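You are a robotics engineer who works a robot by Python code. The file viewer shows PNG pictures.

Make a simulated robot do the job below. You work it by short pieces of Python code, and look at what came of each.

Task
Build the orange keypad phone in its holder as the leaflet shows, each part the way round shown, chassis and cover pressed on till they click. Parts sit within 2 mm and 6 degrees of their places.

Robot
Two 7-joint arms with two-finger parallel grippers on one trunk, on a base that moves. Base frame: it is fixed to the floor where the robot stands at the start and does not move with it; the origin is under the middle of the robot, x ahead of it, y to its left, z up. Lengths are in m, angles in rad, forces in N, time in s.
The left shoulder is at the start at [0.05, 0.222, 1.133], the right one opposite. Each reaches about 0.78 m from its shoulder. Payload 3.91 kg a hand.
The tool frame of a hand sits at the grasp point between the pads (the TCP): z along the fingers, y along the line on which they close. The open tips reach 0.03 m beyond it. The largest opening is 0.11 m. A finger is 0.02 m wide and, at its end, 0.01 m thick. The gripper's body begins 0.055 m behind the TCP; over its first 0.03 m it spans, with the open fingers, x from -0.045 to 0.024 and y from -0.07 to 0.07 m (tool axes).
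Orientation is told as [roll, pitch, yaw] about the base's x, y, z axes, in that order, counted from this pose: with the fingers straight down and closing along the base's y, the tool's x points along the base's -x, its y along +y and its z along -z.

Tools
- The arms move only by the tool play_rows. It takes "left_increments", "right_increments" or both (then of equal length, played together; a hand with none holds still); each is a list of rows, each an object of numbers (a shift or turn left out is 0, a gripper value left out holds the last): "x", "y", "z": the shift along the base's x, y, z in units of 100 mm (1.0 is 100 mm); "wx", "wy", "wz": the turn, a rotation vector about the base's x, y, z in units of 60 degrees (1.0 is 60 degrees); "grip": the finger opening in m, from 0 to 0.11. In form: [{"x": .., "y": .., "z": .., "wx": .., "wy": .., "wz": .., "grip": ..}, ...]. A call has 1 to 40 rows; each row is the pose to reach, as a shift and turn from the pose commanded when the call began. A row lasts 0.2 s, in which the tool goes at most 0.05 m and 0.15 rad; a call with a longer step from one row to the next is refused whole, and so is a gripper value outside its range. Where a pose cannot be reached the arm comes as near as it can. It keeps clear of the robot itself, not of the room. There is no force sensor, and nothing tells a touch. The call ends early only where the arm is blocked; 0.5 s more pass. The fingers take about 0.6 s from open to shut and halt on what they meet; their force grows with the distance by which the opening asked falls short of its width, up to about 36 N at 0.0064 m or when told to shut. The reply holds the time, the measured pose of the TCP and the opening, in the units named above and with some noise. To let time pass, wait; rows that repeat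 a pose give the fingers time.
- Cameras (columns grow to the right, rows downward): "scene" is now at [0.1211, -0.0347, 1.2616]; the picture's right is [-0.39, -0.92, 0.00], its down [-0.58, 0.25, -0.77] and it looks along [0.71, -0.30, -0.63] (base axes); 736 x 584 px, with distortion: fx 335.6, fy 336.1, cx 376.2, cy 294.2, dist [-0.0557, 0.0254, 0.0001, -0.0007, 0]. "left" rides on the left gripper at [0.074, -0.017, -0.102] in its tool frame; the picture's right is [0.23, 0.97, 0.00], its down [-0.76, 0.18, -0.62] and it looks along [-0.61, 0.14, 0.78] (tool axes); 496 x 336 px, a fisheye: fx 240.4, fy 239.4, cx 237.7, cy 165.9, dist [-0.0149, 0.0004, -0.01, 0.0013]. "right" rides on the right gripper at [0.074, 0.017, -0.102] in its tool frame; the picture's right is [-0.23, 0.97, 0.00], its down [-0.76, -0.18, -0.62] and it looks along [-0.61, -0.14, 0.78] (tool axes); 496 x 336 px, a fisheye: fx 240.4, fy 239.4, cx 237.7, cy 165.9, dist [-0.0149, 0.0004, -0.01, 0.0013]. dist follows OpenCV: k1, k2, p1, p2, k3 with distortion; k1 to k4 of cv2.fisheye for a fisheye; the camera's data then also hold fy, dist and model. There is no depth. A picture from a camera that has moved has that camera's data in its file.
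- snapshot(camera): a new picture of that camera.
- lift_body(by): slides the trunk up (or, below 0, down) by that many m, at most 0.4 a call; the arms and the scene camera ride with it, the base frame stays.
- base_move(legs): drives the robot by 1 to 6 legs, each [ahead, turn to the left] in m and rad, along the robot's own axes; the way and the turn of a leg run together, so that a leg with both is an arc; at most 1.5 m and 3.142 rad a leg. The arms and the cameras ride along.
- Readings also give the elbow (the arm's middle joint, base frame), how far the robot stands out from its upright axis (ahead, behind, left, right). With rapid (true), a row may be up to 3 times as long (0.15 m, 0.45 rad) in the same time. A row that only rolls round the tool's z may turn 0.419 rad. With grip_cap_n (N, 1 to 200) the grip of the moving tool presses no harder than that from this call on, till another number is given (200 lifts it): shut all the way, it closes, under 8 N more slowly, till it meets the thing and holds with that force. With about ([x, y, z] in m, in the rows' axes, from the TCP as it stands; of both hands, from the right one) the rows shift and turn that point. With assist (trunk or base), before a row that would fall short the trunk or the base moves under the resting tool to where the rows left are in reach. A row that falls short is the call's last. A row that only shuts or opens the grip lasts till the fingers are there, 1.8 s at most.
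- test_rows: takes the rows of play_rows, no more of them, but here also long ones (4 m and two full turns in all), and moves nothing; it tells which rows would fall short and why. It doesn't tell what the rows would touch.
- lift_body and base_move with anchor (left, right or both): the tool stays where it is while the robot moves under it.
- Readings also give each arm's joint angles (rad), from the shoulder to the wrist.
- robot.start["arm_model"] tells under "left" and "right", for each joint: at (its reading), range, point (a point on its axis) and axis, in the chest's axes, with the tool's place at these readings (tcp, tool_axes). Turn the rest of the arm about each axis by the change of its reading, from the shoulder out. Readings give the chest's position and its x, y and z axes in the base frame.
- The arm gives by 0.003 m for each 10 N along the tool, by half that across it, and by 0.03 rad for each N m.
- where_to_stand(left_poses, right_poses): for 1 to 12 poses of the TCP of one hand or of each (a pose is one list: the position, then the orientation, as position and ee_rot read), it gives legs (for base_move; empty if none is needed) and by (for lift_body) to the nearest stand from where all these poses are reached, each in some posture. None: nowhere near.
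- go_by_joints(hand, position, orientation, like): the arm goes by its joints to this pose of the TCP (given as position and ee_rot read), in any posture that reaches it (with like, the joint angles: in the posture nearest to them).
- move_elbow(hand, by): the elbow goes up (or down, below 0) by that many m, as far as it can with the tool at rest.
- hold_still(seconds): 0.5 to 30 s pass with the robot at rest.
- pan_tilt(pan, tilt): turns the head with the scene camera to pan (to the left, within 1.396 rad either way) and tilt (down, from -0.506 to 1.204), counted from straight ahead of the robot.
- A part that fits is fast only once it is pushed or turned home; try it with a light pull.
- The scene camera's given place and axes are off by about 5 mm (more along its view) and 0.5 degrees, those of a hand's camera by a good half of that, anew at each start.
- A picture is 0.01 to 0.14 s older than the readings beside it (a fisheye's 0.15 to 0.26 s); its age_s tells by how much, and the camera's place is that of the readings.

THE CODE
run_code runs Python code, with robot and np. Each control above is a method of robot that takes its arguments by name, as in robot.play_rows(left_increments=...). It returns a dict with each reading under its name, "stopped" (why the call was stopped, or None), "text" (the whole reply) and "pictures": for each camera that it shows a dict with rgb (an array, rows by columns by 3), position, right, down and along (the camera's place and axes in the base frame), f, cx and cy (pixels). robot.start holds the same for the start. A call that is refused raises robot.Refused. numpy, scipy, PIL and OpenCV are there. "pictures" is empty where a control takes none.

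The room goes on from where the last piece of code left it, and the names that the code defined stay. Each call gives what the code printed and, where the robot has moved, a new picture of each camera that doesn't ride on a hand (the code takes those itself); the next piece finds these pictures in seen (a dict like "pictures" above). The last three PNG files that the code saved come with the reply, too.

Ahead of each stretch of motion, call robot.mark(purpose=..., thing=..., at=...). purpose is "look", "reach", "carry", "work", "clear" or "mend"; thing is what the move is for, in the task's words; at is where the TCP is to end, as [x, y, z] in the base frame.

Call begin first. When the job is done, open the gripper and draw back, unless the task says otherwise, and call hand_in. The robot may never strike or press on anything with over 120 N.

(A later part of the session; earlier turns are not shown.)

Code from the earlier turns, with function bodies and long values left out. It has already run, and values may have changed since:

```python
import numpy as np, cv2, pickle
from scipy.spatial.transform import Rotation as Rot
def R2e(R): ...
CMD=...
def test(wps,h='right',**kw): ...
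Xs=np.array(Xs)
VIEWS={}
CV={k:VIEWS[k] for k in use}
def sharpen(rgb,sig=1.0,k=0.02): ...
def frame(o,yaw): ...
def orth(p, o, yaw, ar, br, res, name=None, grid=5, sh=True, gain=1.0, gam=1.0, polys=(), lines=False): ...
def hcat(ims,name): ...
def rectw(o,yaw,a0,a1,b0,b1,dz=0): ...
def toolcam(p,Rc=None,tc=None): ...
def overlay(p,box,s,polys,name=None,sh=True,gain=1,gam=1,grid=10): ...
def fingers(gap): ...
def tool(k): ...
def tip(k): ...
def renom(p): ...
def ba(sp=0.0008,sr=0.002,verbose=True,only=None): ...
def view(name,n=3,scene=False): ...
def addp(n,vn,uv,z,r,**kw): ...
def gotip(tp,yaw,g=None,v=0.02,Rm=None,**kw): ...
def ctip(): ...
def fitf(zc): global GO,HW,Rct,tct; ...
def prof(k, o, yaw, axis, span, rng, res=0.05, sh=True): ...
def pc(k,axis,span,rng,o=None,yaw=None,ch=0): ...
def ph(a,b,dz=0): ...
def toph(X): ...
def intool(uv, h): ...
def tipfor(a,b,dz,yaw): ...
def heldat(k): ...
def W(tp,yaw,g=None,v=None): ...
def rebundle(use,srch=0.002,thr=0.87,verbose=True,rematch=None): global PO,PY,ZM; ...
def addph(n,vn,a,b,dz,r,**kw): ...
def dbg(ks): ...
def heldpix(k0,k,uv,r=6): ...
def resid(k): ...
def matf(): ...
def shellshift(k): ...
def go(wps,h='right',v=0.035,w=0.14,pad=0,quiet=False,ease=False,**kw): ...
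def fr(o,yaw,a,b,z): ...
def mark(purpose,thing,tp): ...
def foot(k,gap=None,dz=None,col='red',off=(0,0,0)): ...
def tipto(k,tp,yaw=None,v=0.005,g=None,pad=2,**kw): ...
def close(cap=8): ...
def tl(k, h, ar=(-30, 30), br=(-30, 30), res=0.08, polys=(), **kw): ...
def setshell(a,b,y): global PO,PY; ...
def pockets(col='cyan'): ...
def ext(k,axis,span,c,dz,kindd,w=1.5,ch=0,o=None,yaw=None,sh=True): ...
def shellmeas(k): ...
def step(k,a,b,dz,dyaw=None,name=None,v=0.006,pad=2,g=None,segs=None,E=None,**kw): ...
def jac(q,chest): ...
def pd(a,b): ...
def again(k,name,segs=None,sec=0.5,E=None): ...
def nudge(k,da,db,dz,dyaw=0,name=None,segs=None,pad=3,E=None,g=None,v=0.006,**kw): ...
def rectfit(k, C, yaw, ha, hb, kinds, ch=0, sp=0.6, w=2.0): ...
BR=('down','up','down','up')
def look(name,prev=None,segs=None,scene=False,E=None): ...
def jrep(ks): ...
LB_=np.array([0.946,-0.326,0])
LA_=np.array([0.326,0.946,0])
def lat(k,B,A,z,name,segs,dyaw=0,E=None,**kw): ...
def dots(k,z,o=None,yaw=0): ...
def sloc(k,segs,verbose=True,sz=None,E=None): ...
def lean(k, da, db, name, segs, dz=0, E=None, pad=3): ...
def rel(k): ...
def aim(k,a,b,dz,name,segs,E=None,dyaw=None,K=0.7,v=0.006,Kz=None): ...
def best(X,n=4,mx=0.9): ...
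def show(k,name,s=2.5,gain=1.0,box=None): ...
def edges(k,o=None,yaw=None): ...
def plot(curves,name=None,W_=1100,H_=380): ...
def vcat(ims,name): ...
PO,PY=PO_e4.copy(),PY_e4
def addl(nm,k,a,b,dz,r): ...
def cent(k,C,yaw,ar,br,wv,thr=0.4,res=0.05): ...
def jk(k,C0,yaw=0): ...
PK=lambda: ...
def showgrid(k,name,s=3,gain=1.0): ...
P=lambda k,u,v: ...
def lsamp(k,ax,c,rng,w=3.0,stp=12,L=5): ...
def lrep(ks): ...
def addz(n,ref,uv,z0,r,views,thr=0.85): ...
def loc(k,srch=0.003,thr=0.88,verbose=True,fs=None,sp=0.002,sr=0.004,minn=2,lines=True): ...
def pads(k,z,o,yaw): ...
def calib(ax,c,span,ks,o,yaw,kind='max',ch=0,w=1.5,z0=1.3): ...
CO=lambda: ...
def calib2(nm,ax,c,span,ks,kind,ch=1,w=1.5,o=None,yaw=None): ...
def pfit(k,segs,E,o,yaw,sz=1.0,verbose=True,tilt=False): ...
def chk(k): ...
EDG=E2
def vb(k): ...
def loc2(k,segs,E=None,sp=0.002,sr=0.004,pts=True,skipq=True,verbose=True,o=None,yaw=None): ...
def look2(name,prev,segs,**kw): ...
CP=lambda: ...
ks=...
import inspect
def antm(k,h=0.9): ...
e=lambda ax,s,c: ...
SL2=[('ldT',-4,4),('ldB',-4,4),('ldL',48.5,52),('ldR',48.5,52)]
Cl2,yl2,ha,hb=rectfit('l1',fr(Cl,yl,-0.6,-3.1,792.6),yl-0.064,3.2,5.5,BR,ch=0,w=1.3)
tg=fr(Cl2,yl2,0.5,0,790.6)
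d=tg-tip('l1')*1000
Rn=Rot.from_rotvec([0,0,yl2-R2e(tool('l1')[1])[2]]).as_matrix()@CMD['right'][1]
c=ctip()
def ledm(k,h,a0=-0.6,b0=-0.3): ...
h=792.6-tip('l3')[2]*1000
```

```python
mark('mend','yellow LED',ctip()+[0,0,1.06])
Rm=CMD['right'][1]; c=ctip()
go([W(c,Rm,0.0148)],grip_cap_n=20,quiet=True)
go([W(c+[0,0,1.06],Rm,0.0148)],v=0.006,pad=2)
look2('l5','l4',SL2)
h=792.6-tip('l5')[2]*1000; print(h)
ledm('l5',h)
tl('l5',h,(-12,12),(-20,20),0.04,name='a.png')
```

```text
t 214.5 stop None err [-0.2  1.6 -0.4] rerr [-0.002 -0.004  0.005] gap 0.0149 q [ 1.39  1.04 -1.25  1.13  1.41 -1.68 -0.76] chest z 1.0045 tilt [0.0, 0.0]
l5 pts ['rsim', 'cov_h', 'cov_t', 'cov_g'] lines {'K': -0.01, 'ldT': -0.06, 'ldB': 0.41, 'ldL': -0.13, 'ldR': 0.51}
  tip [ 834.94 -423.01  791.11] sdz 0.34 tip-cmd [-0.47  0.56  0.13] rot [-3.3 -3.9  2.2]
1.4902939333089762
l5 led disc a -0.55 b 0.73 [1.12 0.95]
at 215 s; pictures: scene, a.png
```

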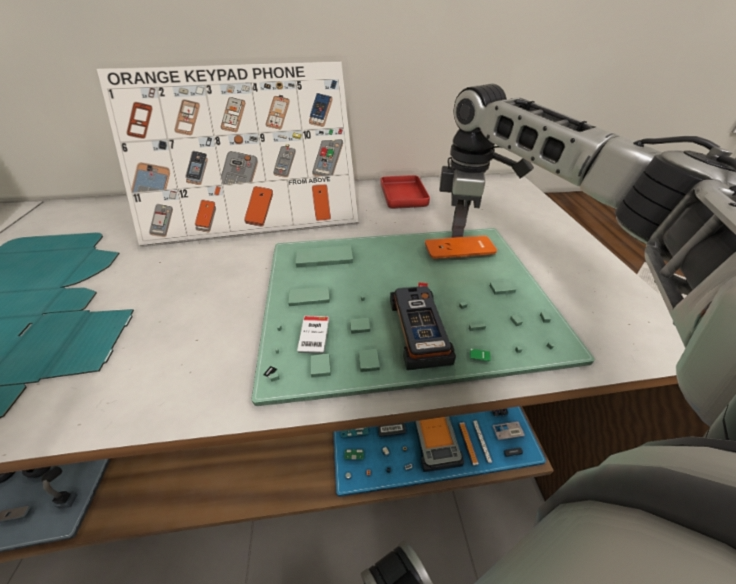

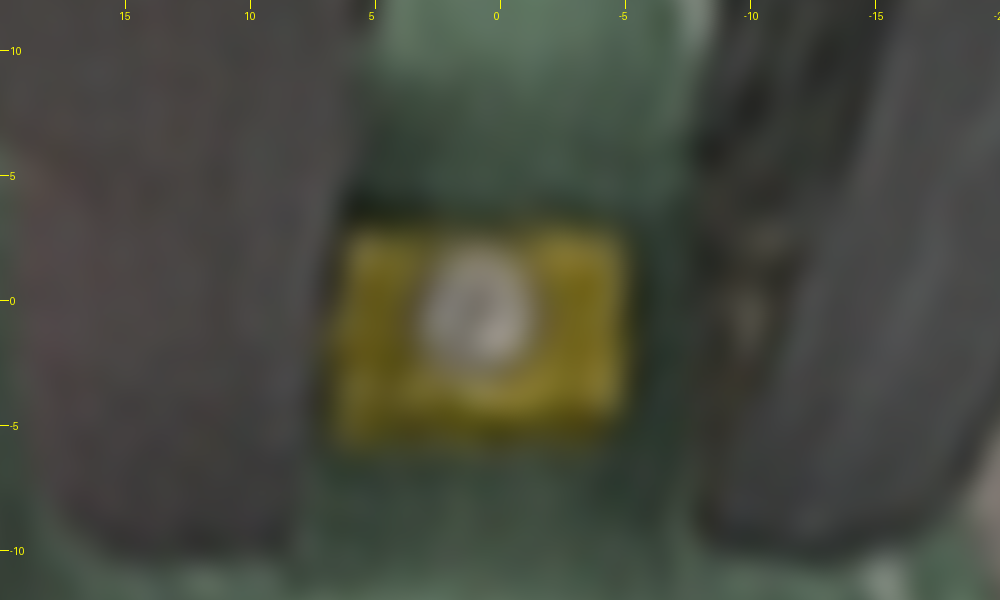

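```python
go([W(ctip(),CMD['right'][1],0.0098)],grip_cap_n=3,pad=2)
look2('l6','l5',SL2)
ledm('l6',h)
tl('l6',h,(-12,12),(-20,20),0.04,name='a.png')
```

```text
t 216.0 stop None err [-0.3  1.5 -0.5] rerr [-0.002 -0.004  0.005] gap 0.0114 q [ 1.39  1.04 -1.25  1.13  1.41 -1.68 -0.76] chest z 1.0045 tilt [0.0, 0.0]
l6 pts ['rsim', 'cov_h', 'cov_t', 'cov_g'] lines {'K': -0.01, 'ldT': -0.07, 'ldB': 0.37, 'ldL': -0.11, 'ldR': 0.49}
  tip [ 834.59 -422.98  790.65] sdz 0.33 tip-cmd [-0.82  0.6  -0.33] rot [-3.9 -4.6  2.5]
l6 led disc a 0.57 b -0.34 [1.09 0.94]
at 216 s; pictures: scene, a.png
```

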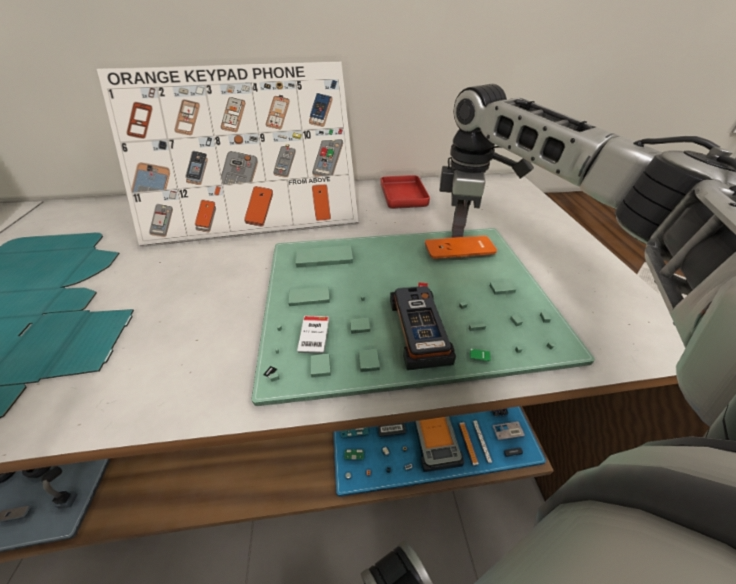

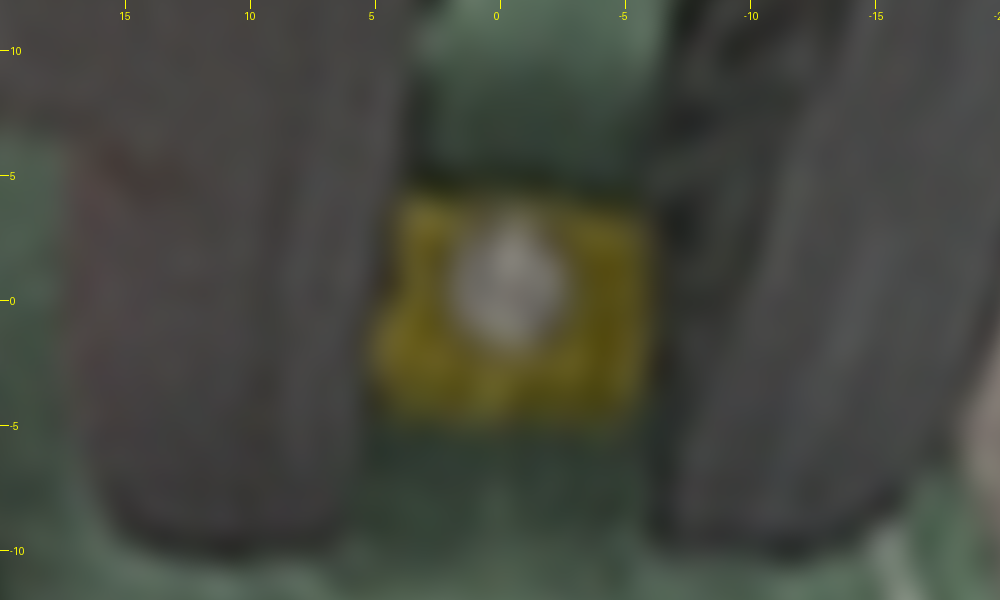

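```python
HELD=np.array([0.55,0.0,-3.6])
c=ctip(); tgt=tipfor(50.78,0,3.0,PY)-np.array([-0.7,0.7,0.8]); mark('carry','yellow LED',tgt)
y0=R2e(CMD['right'][1])[2]
wps=[W(c+[0,0,16],y0,v=0.01),W(c+[-12,10,40],y0-0.08),W(c*0.45+tgt*0.55+[0,0,30],0.35),W(tgt+[6,-6,13],PY+0.03),W(tgt,PY,v=0.008)]
print(test(wps)); go(wps,v=0.03,pad=3)
look('l7',None)
ledm('l7',3.6,-0.55,0)
showgrid('l7','a.png',2.5)
orth(CV['l7'],PO,PY,(-45,70),(-35,35),0.1,name='b.png',polys=CP(),gain=1.5)
tl('l7',3.6,(-12,12),(-20,20),0.04,name='c.png',gain=1.5)
```

```text
every row is in reach
t 219.5 stop None err [ 0.6  2.7 -0.2] rerr [0.001 0.003 0.001] gap 0.0115 q [ 1.34  1.11 -1.18  1.99  1.55 -1.78  1.28] chest z 1.0057 tilt [0.0, 0.0]
l7 7  med 0.25 tip [ 683.97 -267.3   819.15] tip-cmd [-0.31  0.83  0.03] rot [ 1.5  1.1 -0.8] read-cmd [ 0.6  2.7 -0.2] bad []
l7 led disc a -0.38 b -0.29 [1.26 0.91]
at 220 s; pictures: scene, a.png, b.png, c.png
```

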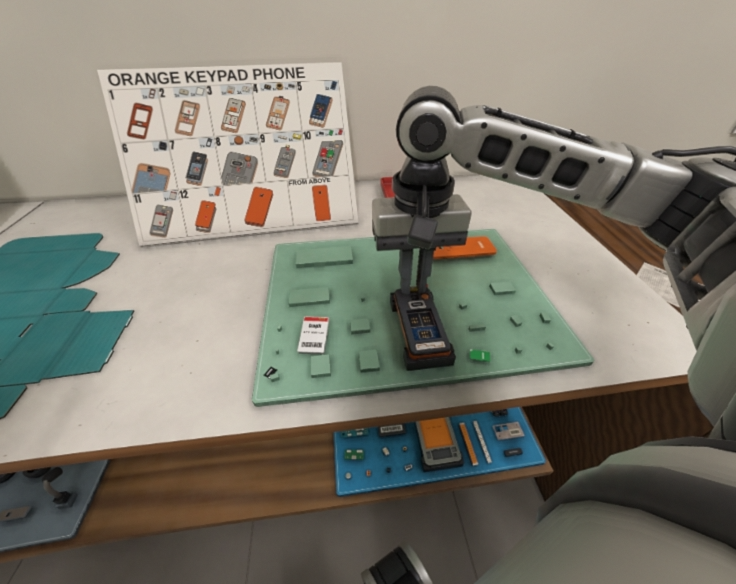

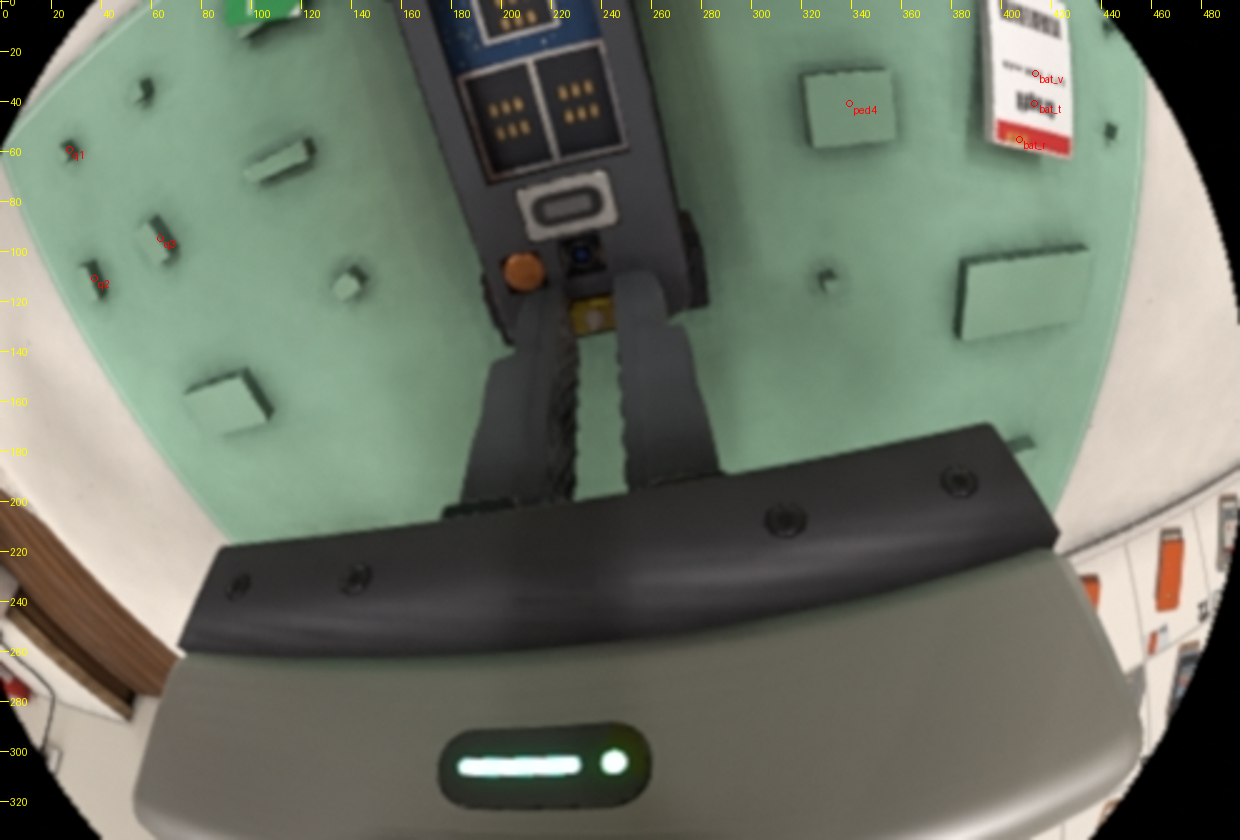

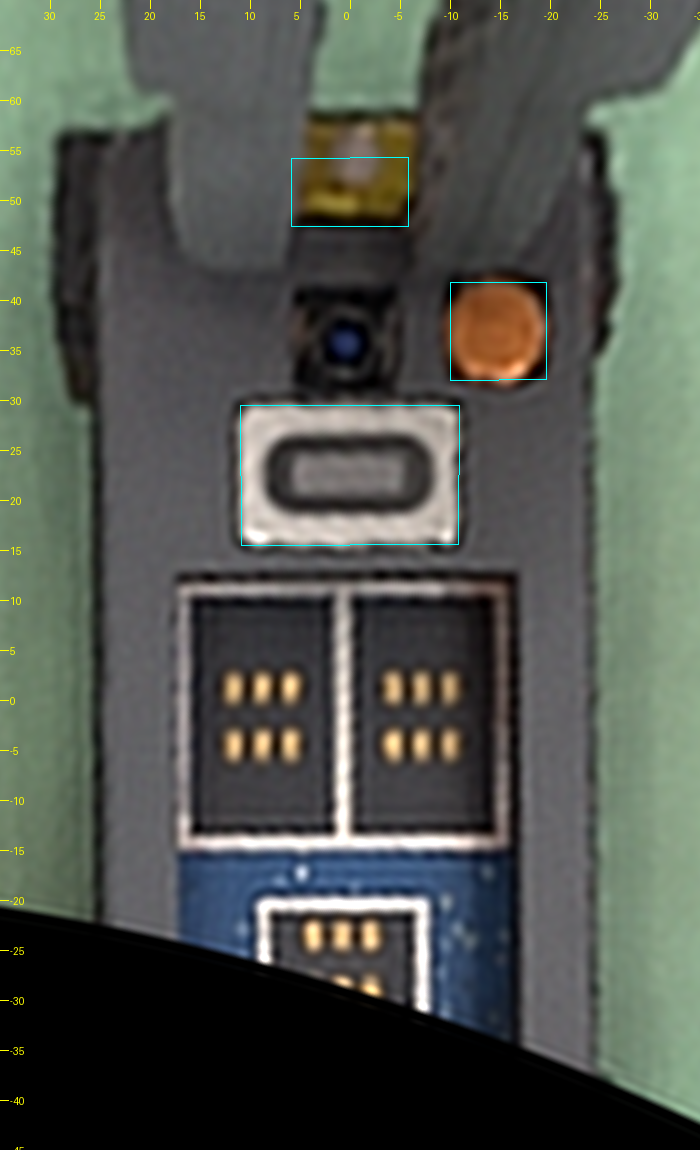

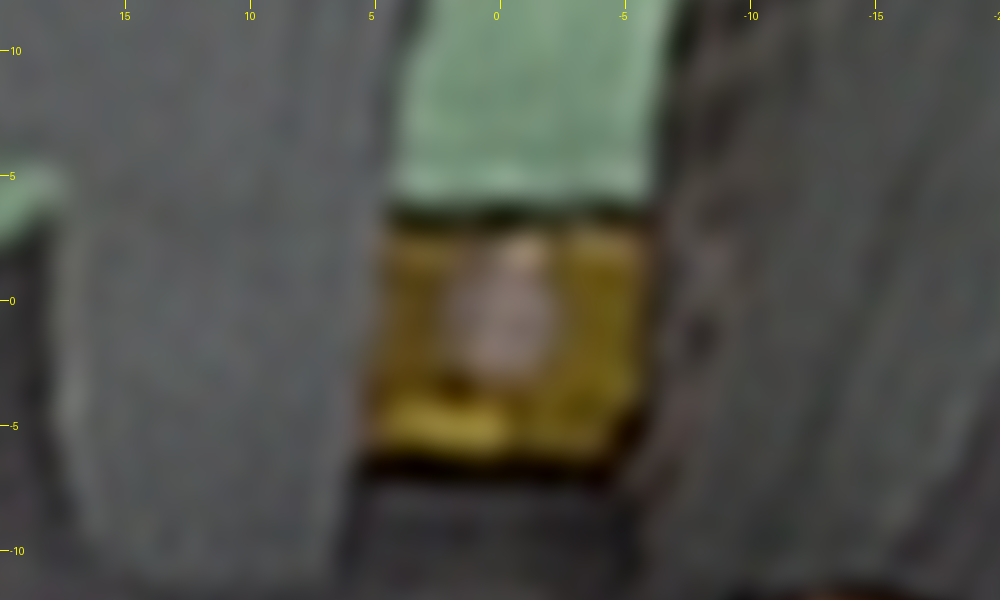

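```python
SB=[('simB',2,13),('simB',-13,-2),('simM',-12,-1),('simM',-1,10),('simT',2,13),('simT',-13,-2),('simR',-12,10),('simL',-12,10),('sdT',-6,6),('bayR',-30,-16)]
sloc('l7',SB); print(heldat('l7'))
def seated(k):
    e=lambda ax,s,c,kd:ext(k,ax,s,c,0,kd,w=1.5,ch=0)
    t,b,l,r=e('a',(-8,8),29.3,'down'),e('a',(-8,8),15.7,'up'),e('b',(18,27),10.9,'down'),e('b',(18,27),-10.7,'up')
    va,vb,_=cent(k,PO*1000,PY,(31,43),(-21,-9),[1,0,-1],0.45)
    ca,cb,_=cent(k,PO*1000-[0,0,1.5],PY,(33.5,39),(-2.5,2.5),[-1,0,1],0.45)
    print(k,'speaker',None if None in(t,b,l,r) else np.round([(t+b)/2,(l+r)/2,t-b,l-r],2),'vib',np.round([va,vb],2),'cam',np.round([ca,cb],2))
seated('l7')
print(list(VIEWS.keys())[-45:])
```

```text
shell shift [ 0.12 -0.31 -0.36] -0.011 res simB:-0.00 simB:0.00 simM:0.02 simM:-0.04 simT:-0.04 simT:0.04 simR:-0.06 simL:0.08 sdT:0.00 bayR:0.01
(array([51.1 , -0.17,  5.76]), np.float64(2.15), array([ 0.0013,  0.0014, -0.0031]))
l7 speaker [22.45 -0.11 13.82 21.62] vib [ 36.18 -15.12] cam [36.18 -0.11]
['h18', 'h18_t', 'h19', 'w1', 'w2', 'w2_t', 'w3', 'w3_t', 'w4', 'w4_t', 'w5', 'w6', 's1', 's2', 's2_t', 's3', 's3_t', 's4', 's4_t', 's5', 's6', 's6_t', 's7', 's7_t', 's8', 'a1', 'a2', 'a2_t', 'a3', 'a3_t', 'a4', 'a4_t', 'a5', 'a5_t', 'a6', 'a6_t', 'a7', 'a7_t', 'a8', 'a8_t', 'a9', 'l2_t', 'l5_t', 'l6_t', 'l7_t']
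at 220 s; pictures: none, as the robot has not moved
```

```python
POk,PYk=PO.copy(),PY
for k in ('s8','s7','s5','w6','w5','h19','l7'):
    PO,PY=POk.copy(),PYk
    print(k,'tip',toph(tip(k)*1000).round(1),'yaw',round(R2e(tool(k)[1])[2]-PY,2),'gap',VIEWS[k]['gap'])
    sloc(k,SB)
    e=lambda n,s:ext(k,EDG[n][0],s,EDG[n][1],0,EDG[n][3],w=1.2,ch=0)
    print('   ld',e('ldT',(-4,4)),e('ldB',(-4,4)),e('ldL',(48.5,53)),e('ldR',(48.5,53)),'sides',[(ext(k,'b',s,24.6,0,'down',w=1.5,ch=0),ext(k,'b',s,-24.4,0,'up',w=1.5,ch=0)) for s in((-15,0),(0,15),(15,28))])
    seated(k)
PO,PY=POk.copy(),PYk
orth(CV['s8'],PO,PY,(-45,70),(-35,35),0.1,name='b.png',polys=CP(),gain=1.5)
```

```text
s8 tip [22.5 -0.5  0.6] yaw 0.01 gap 0.0267
shell shift [ 0.34 -0.29 -0.39] -0.0111 res simB:0.02 simB:0.00 simM:-0.06 simM:-0.03 simT:-0.03 simT:0.02 simR:0.05 simL:0.02 sdT:-0.02 bayR:0.02
   ld 54.26 47.51 6.18 -5.57 sides [(24.24, -23.86), (24.3, -23.56), (24.46, -23.3)]
s8 speaker [22.43 -0.06 14.02 22.2 ] vib [ 37.16 -13.25] cam [36.35 -0.02]
s7 tip [22.8 -0.3  0.7] yaw 0.01 gap 0.0218
shell shift [ 0.34 -0.12 -0.39] -0.0091 res simB:0.03 simB:-0.02 simM:-0.06 simM:-0.02 simT:-0.03 simT:0.02 simR:0.04 simL:0.02 sdT:-0.00 bayR:0.01
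   ld 54.22 47.45 6.06 -5.67 sides [(24.2, -23.86), (24.3, -23.56), (24.36, -23.5)]
s7 speaker [23.75 -1.01 13.78 21.34] vib [ 37.77 -12.07] cam [36.28 -0.14]
s5 tip [22.9  1.   2.1] yaw 0.01 gap 0.0218
shell shift [ 0.31  0.01 -0.37] -0.0055 res simB:0.04 simB:-0.01 simM:-0.05 simM:-0.03 simT:0.01 simT:-0.02 simR:0.07 simL:0.03 sdT:-0.02 bayR:-0.02
   ld 54.28 47.49 6.16 -5.39 sides [(24.32, -23.74), (24.38, -23.52), (24.42, -23.4)]
s5 speaker [22.49 -0.1  10.98 21.56] vib [ 37.92 -11.41] cam [36.52 -0.16]
w6 tip [ 40.1 -14.2   1.2] yaw 0.01 gap 0.0137
shell shift [ 0.42  0.22 -0.32] -0.0048 res simB:-0.01 simB:0.01 simM:-0.02 simM:-0.04 simT:0.02 simT:0.02 simR:0.04 simL:0.02 sdT:-0.03 bayR:0.00
   ld 54.48 None 6.96 -6.73 sides [(24.12, -24.34), (24.08, -24.14), (24.1, -24.08)]
w6 speaker [22.42  1.31 11.52 21.78] vib [ 36.26 -15.19] cam [36.17 -1.11]
w5 tip [ 40.2 -14.1   1. ] yaw 0.01 gap 0.0086
shell shift [ 0.4   0.21 -0.3 ] -0.0048 res simB:-0.02 simB:0.02 simM:-0.02 simM:-0.02 simT:0.03 simT:0.01 simR:0.02 simL:0.02 sdT:-0.04 bayR:0.00
   ld 54.62 46.39 6.46 -5.61 sides [(24.14, -24.28), (24.06, -24.14), (24.08, -24.06)]
w5 speaker [22.35 -0.04 11.42 19.32] vib [ 37.28 -15.56] cam [36.23 -0.95]
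h19 tip [-0.4  0.5 -3.4] yaw 0.01 gap 0.0548
shell shift [ 0.2  -0.05 -0.28] -0.0022 res simB:0.01 simB:-0.02 simM:-0.02 simM:-0.04 simT:-0.01 simT:0.04 simR:-0.00 simL:0.06 sdT:-0.02 bayR:0.01
   ld 54.42 47.91 5.94 -5.57 sides [(24.1, -23.64), (24.18, -23.38), (24.54, -23.22)]
h19 speaker [22.5   0.11 10.88 18.98] vib [ 33.39 -19.8 ] cam [36.65 -0.15]
l7 tip [51.6 -0.2  2.2] yaw -0.0 gap 0.0115
shell shift [ 0.12 -0.3  -0.3 ] -0.0109 res simB:-0.00 simB:0.02 simM:0.02 simM:-0.04 simT:-0.05 simT:0.04 simR:-0.06 simL:0.06 sdT:-0.00 bayR:0.02
   ld 54.14 47.01 5.08 None sides [(24.38, -23.86), (24.34, -23.8), (24.38, -23.68)]
l7 speaker [22.43 -0.13 13.78 21.62] vib [ 36.16 -15.12] cam [36.17 -0.11]
at 220 s; pictures: b.png
```

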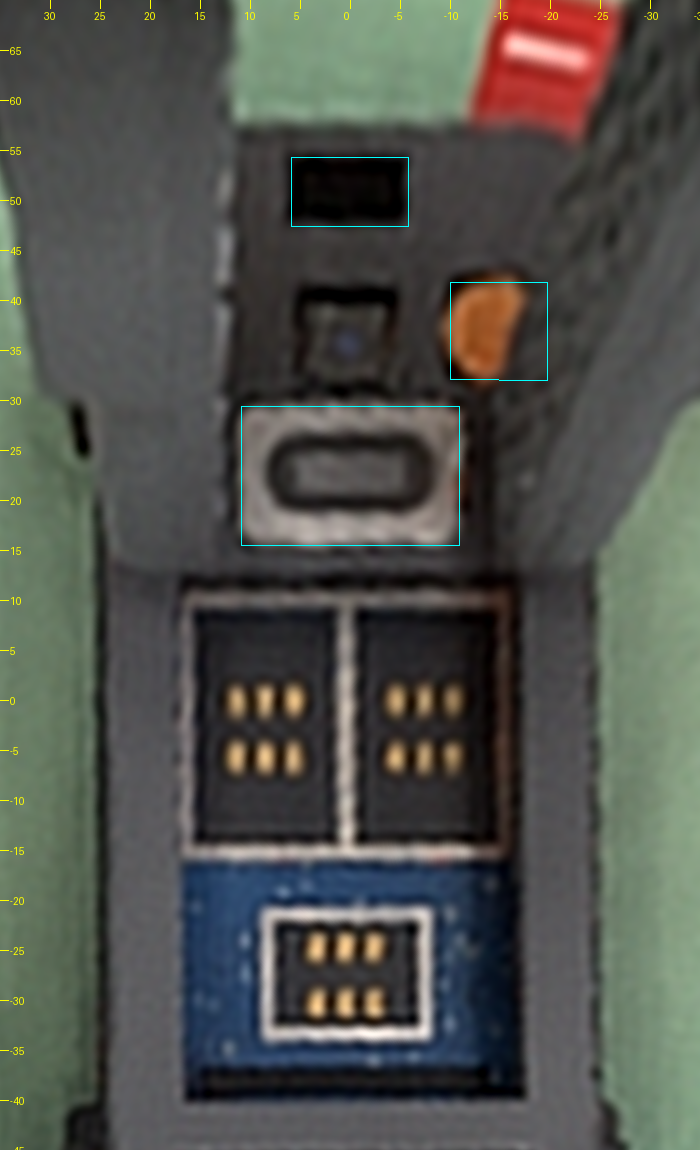

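```python
HELD=np.array([0.5,-0.05,0.4])   # the LED's underside
def lean(k,da,db,dz,name,segs,B=0,A=0,v=0.006,pad=3,g=None):
    _,ea,eb=frame(PO,PY); d=da*ea+db*eb; w=np.array([d[1]/30,-d[0]/30,0])
    p,Rm,_g=CMD['right']; go([(p+(B*LB_+A*LA_+np.array([0,0,dz]))/1000,Rot.from_rotvec(w).as_matrix()@Rm,g)],v=v,pad=pad)
    look(name,k,segs)
print(heldat('l7'))
lean('l7',-0.28,0.5,-1.06,'l8',SB)
seated('l8'); ledm('l8',3.6,-0.55,0)
orth(CV['l8'],PO,PY,(28,65),(-20,20),0.04,name='b.png',polys=[(rectw(PO,PY,47.45,54.3,-5.6,6.15),'cyan')],gain=1.5)
```

```text
(array([51.14, -0.22,  1.75]), np.float64(2.15), array([ 0.0013,  0.0014, -0.0031]))
t 220.4 stop None err [ 2.2  1.5 -2.4] rerr [0.001 0.003 0.004] gap 0.0115 q [ 1.33  1.12 -1.18  1.99  1.56 -1.76  1.27] chest z 1.0057 tilt [0.0, 0.0]
l8 8  med 0.31 tip [ 684.14 -267.18  818.58] tip-cmd [0.05 0.41 0.52] rot [0.8 0.6 0.2] read-cmd [ 2.2  1.5 -2.4] bad []
shell shift [ 0.21 -0.27 -0.34] -0.0102 res simB:0.01 simB:0.00 simM:0.04 simM:-0.05 simT:-0.05 simT:0.04 simR:-0.03 simL:0.03 sdT:0.00 bayR:0.01
HELD at [51.2  -0.14  1.17] 1.56 [ 0.0173  0.0101 -0.0027]
l8 speaker [22.45 -0.1  13.74 21.64] vib [ 36.15 -15.08] cam [36.15 -0.07]
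l8 led disc a -0.28 b -0.26 [1.31 0.91]
at 220 s; pictures: scene, b.png
```

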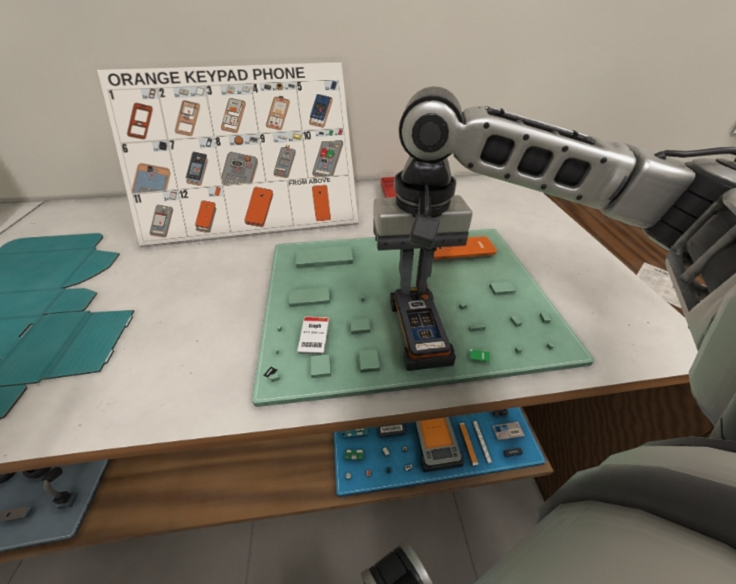

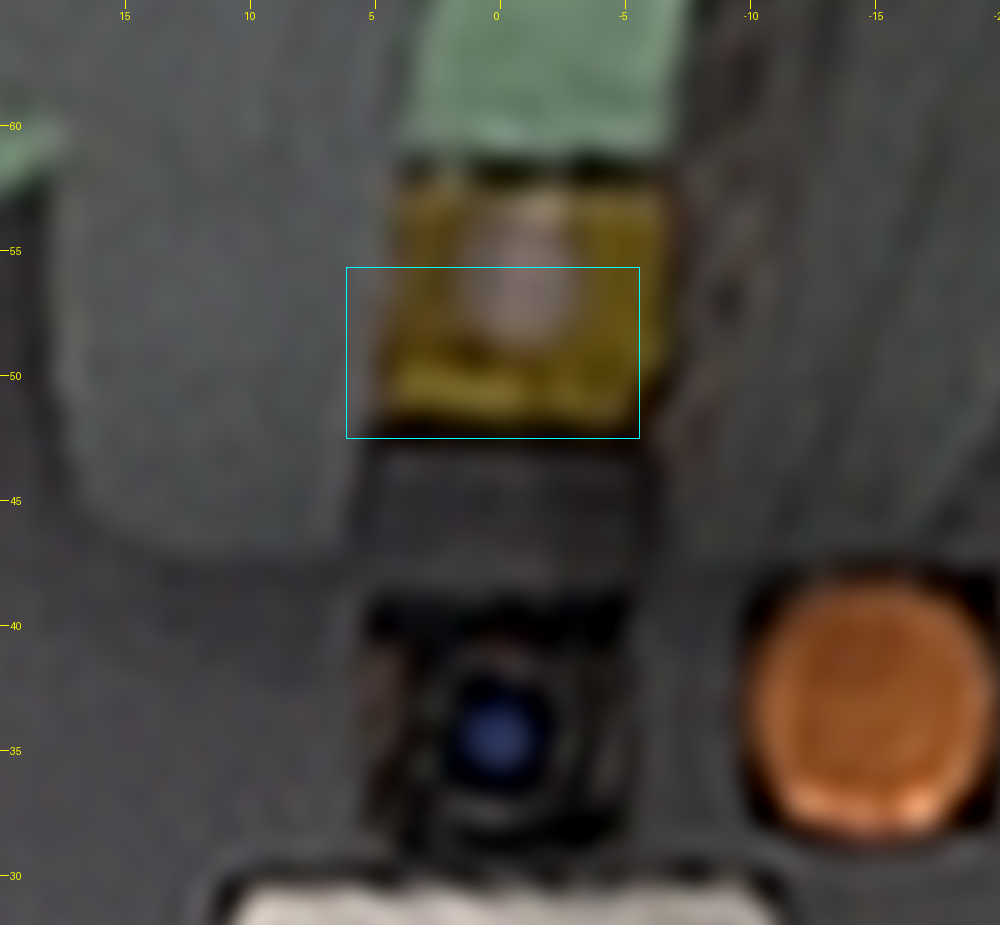

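```python
nudge('l8',-0.35,0.5,-0.9,name='l9',segs=SB)
seated('l9'); ledm('l9',3.6,-0.55,0)
orth(CV['l9'],PO,PY,(28,65),(-20,20),0.04,name='b.png',polys=[(rectw(PO,PY,47.45,54.3,-5.6,6.15),'cyan')],gain=1.5)
```

```text
t 221.3 stop None err [ 0.7  2.  -1.5] rerr [0.001 0.003 0.004] gap 0.0115 q [ 1.33  1.12 -1.18  1.99  1.56 -1.76  1.28] chest z 1.0057 tilt [0.0, 0.0]
l9 8  med 0.22 tip [ 683.29 -266.2   817.67] tip-cmd [-0.54  0.84  0.52] rot [1.3 0.6 0.3] read-cmd [ 0.7  2.  -1.5] bad []
shell shift [ 0.07 -0.51 -0.26] -0.0105 res simB:0.00 simB:-0.02 simM:-0.00 simM:0.02 simT:0.00 simT:0.00 simR:-0.06 simL:0.04 sdT:0.00 bayR:-0.00
HELD at [50.33  0.93  0.19] 0.58 [ 0.0178  0.0102 -0.0023]
l9 speaker [22.44 -0.17 13.8  21.7 ] vib [ 35.95 -15.13] cam [36.06  0.12]
l9 led disc a -0.39 b -0.24 [1.23 0.91]
at 221 s; pictures: scene, b.png
```

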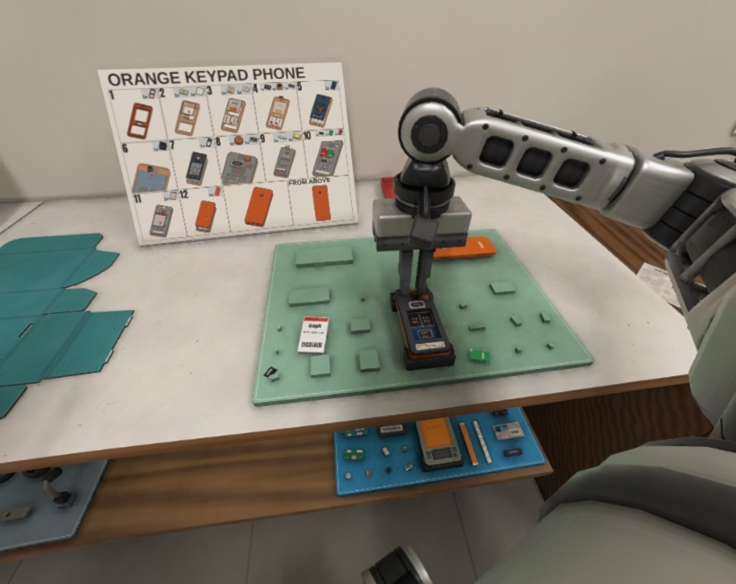

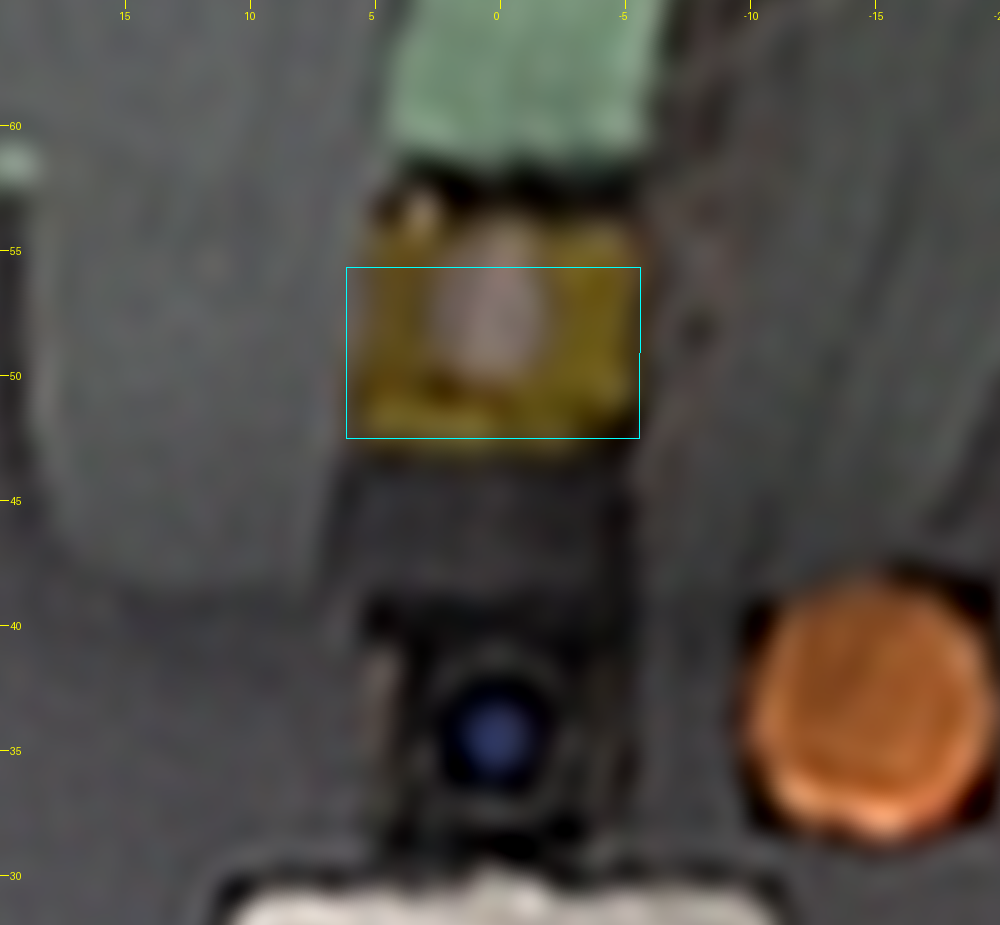

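```python
lean('l9',0.5,-0.55,0,'l10',SB)
seated('l10'); ledm('l10',3.6,-0.55,0)
orth(CV['l10'],PO,PY,(28,65),(-20,20),0.04,name='b.png',polys=[(rectw(PO,PY,47.45,54.3,-5.6,6.15),'cyan')],gain=1.5)
```

```text
t 222.2 stop None err [ 2.1  1.4 -0.9] rerr [-0.002  0.003  0.004] gap 0.0115 q [ 1.34  1.1  -1.18  2.    1.54 -1.78  1.29] chest z 1.0057 tilt [0.0, 0.0]
l10 7  med 0.32 tip [ 684.16 -266.33  817.52] tip-cmd [-0.07  1.34  0.37] rot [-0.5  1.1 -0.2] read-cmd [ 2.1  1.4 -0.9] bad []
shell shift [ 0.31 -0.31 -0.22] -0.0105 res simB:-0.02 simB:0.00 simM:-0.00 simM:-0.00 simT:-0.02 simT:0.02 simR:-0.04 simL:0.02 sdT:0.00 bayR:0.02
HELD at [50.97  0.74 -0.01] 0.39 [-0.0023 -0.0064 -0.0029]
l10 speaker [22.31 -0.08 13.86 21.48] vib [ 36.13 -15.12] cam [36.16  0.07]
l10 led disc a -0.46 b -0.27 [1.21 0.9 ]
at 222 s; pictures: scene, b.png
```

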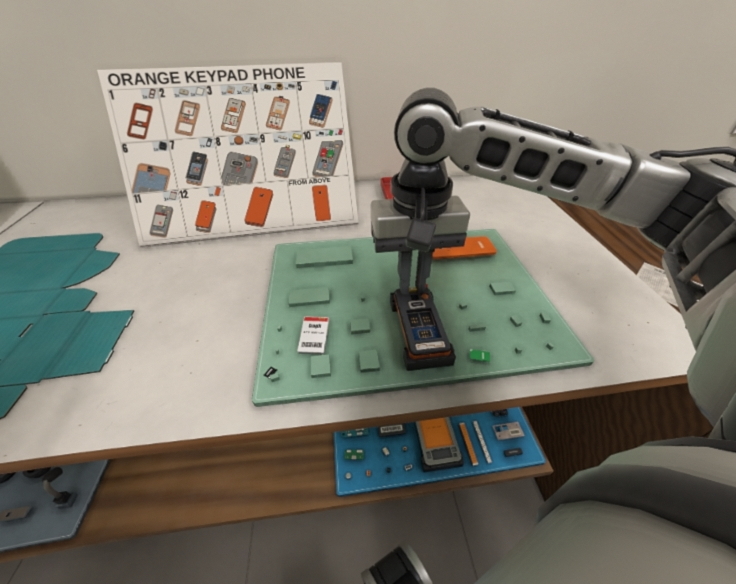

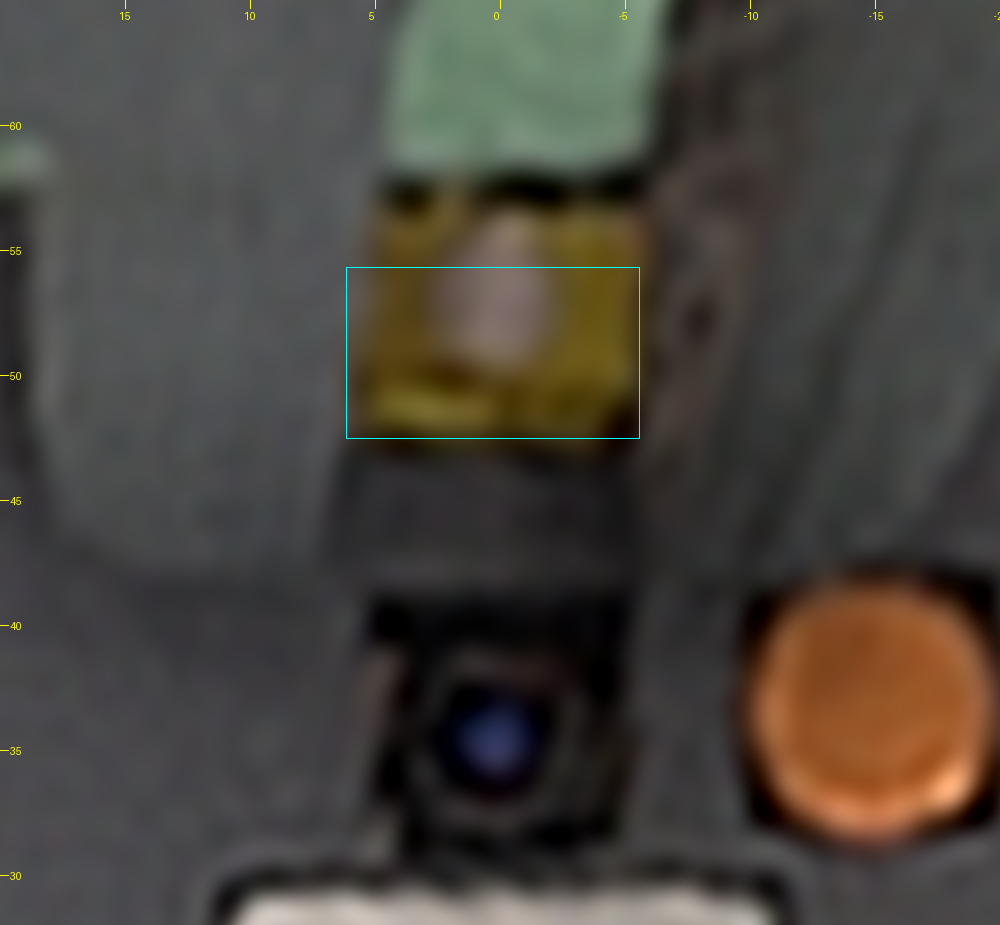

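```python
lean('l10',0.0,-0.45,0,'l11',SB)
seated('l11'); ledm('l11',3.6,-0.55,0)
orth(CV['l11'],PO,PY,(28,65),(-20,20),0.04,name='b.png',polys=[(rectw(PO,PY,47.45,54.3,-5.6,6.15),'cyan')],gain=1.5)
```

```text
t 223.1 stop None err [ 1.2  1.7 -1.3] rerr [0.004 0.003 0.003] gap 0.0115 q [ 1.34  1.1  -1.19  2.    1.54 -1.78  1.29] chest z 1.0057 tilt [0.0, 0.0]
l11 7  med 0.46 tip [ 683.79 -267.48  817.78] tip-cmd [-0.36  0.63  0.63] rot [ 5.2 -0.4 -0.8] read-cmd [ 1.2  1.7 -1.3] bad []
shell shift [ 0.29 -0.41 -0.16] -0.0114 res simB:-0.00 simB:0.00 simM:0.02 simM:-0.04 simT:-0.04 simT:0.04 simR:-0.04 simL:0.06 sdT:-0.00 bayR:0.01
HELD at [50.83 -0.31  0.19] 0.59 [-0.0114 -0.0069 -0.0024]
l11 speaker [22.26 -0.1  13.88 21.56] vib [ 36.06 -15.05] cam [36.05 -0.06]
l11 led disc a -0.42 b -0.24 [1.26 0.92]
at 223 s; pictures: scene, b.png
```

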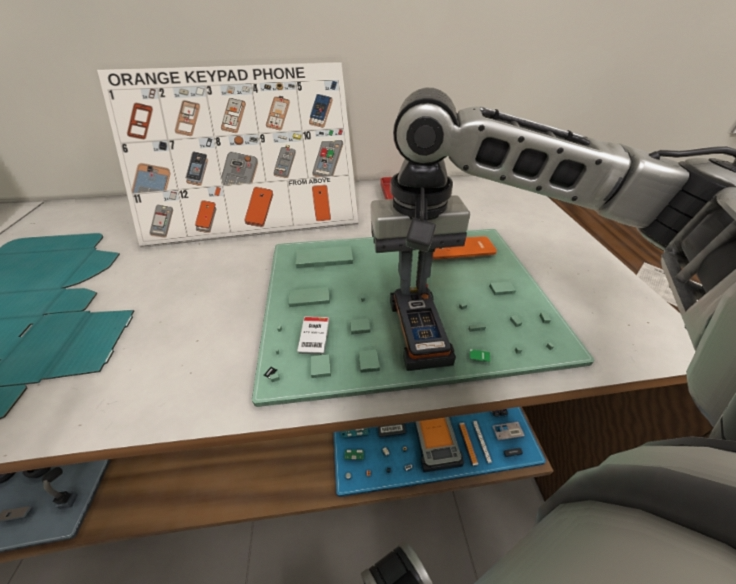

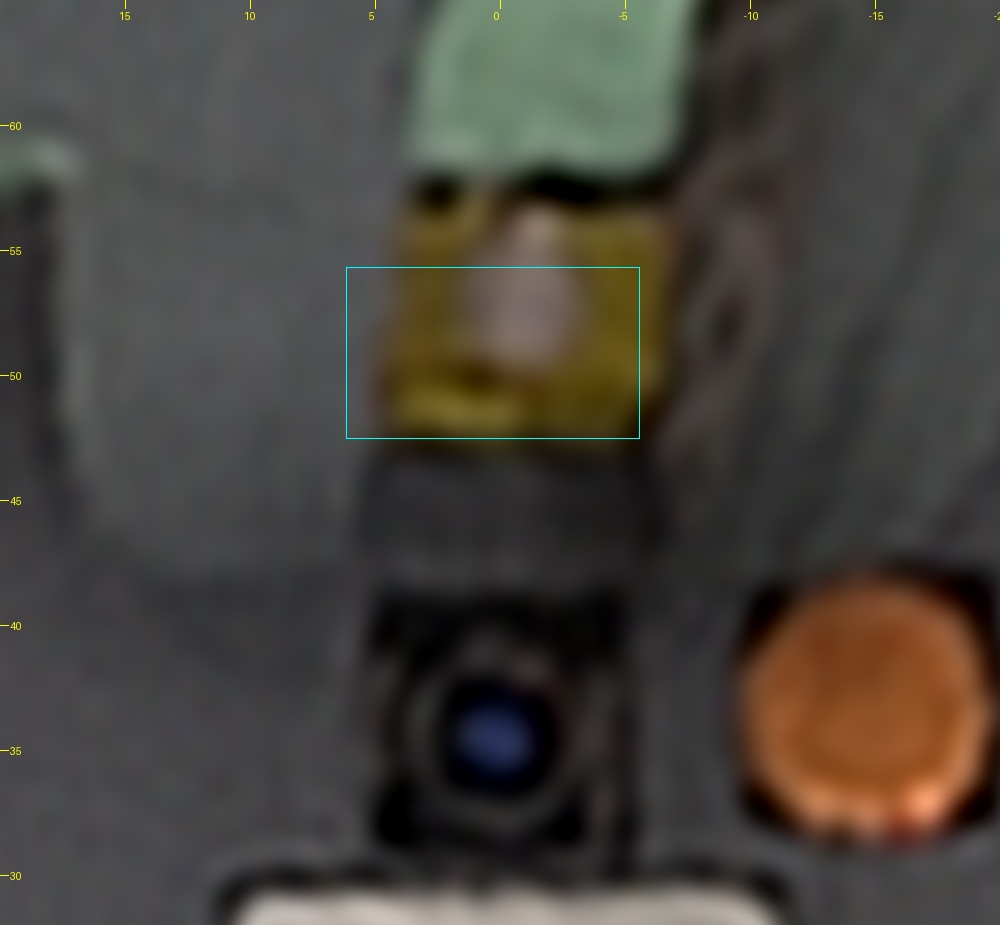

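```python
go([W(ctip(),CMD['right'][1],0.0148)],pad=2,grip_cap_n=20)
look('l12','l11',SB)
orth(CV['l12'],PO,PY,(28,65),(-20,20),0.04,name='b.png',polys=[(rectw(PO,PY,47.45,54.3,-5.6,6.15),'cyan')],gain=2)
```

```text
t 224.1 stop None err [ 1.2  1.8 -1.2] rerr [0.006 0.001 0.002] gap 0.0145 q [ 1.34  1.1  -1.19  2.    1.54 -1.78  1.29] chest z 1.0057 tilt [0.0, 0.0]
l12 9  med 0.47 tip [ 683.98 -267.12  817.88] tip-cmd [-0.16  0.99  0.72] rot [ 4.7 -0.3 -0.2] read-cmd [ 1.2  1.8 -1.2] bad ['bat_r', 'ped4']
shell shift [ 0.4  -0.16 -0.08] -0.0083 res simB:0.00 simB:-0.01 simM:0.04 simM:-0.05 simT:-0.04 simT:0.03 simR:-0.06 simL:0.08 sdT:0.02 bayR:-0.00
HELD at [50.85 -0.33  0.21] 0.61 [-0.0119 -0.0068 -0.005 ]
at 224 s; pictures: scene, b.png
```

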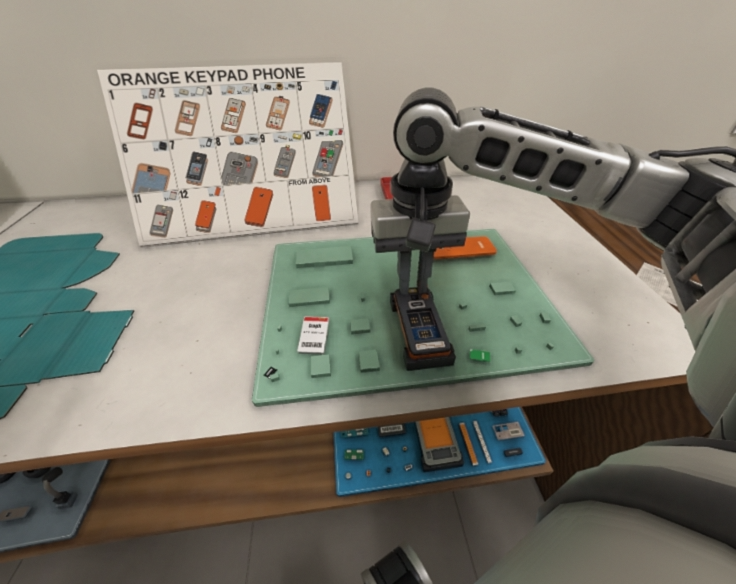

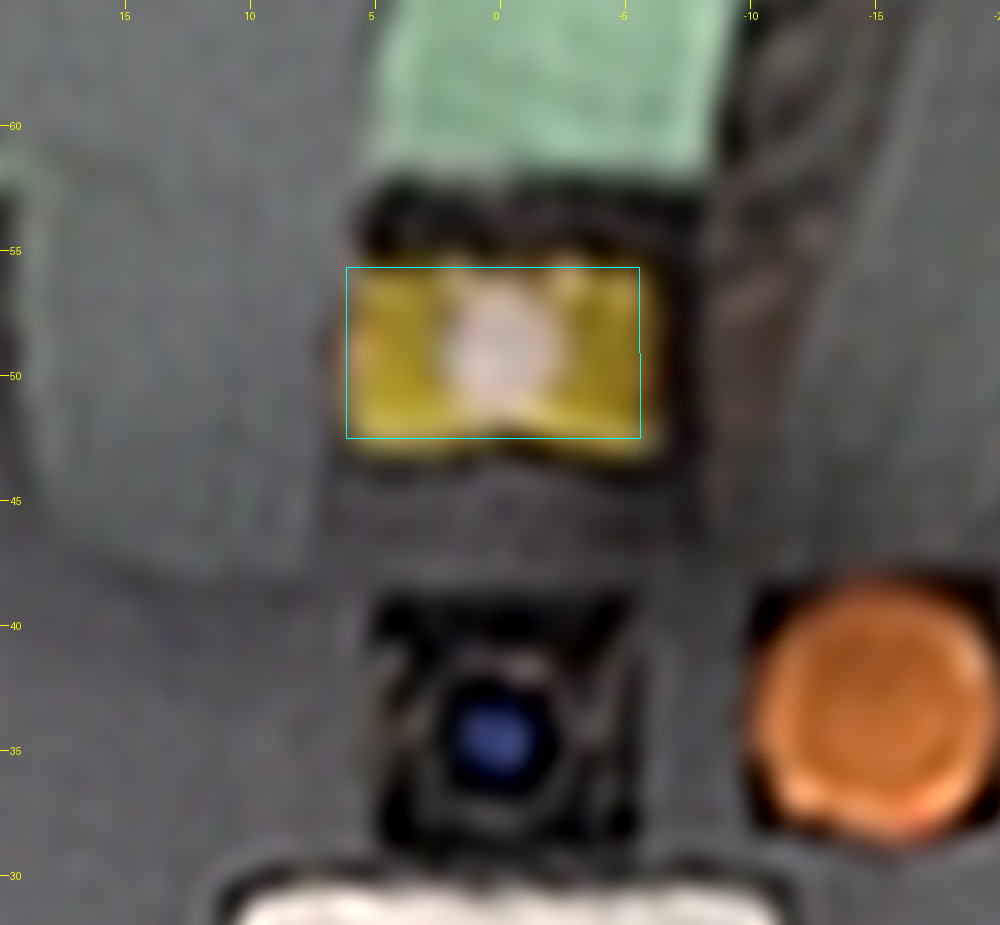

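```python
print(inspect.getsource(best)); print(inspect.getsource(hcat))
Xs=np.array([620,-57.7,790.4]); 
ks=best(Xs/1000,6); print(ks)
```

```text
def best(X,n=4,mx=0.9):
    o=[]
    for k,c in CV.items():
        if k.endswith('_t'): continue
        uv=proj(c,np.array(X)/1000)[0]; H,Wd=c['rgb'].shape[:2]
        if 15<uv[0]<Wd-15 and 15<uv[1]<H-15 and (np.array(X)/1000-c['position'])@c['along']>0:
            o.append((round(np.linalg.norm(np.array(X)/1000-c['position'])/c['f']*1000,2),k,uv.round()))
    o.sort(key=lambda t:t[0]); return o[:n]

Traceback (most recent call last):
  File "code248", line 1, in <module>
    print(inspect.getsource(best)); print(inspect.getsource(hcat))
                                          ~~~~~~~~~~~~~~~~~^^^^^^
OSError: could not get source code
at 224 s; pictures: none, as the robot has not moved
```

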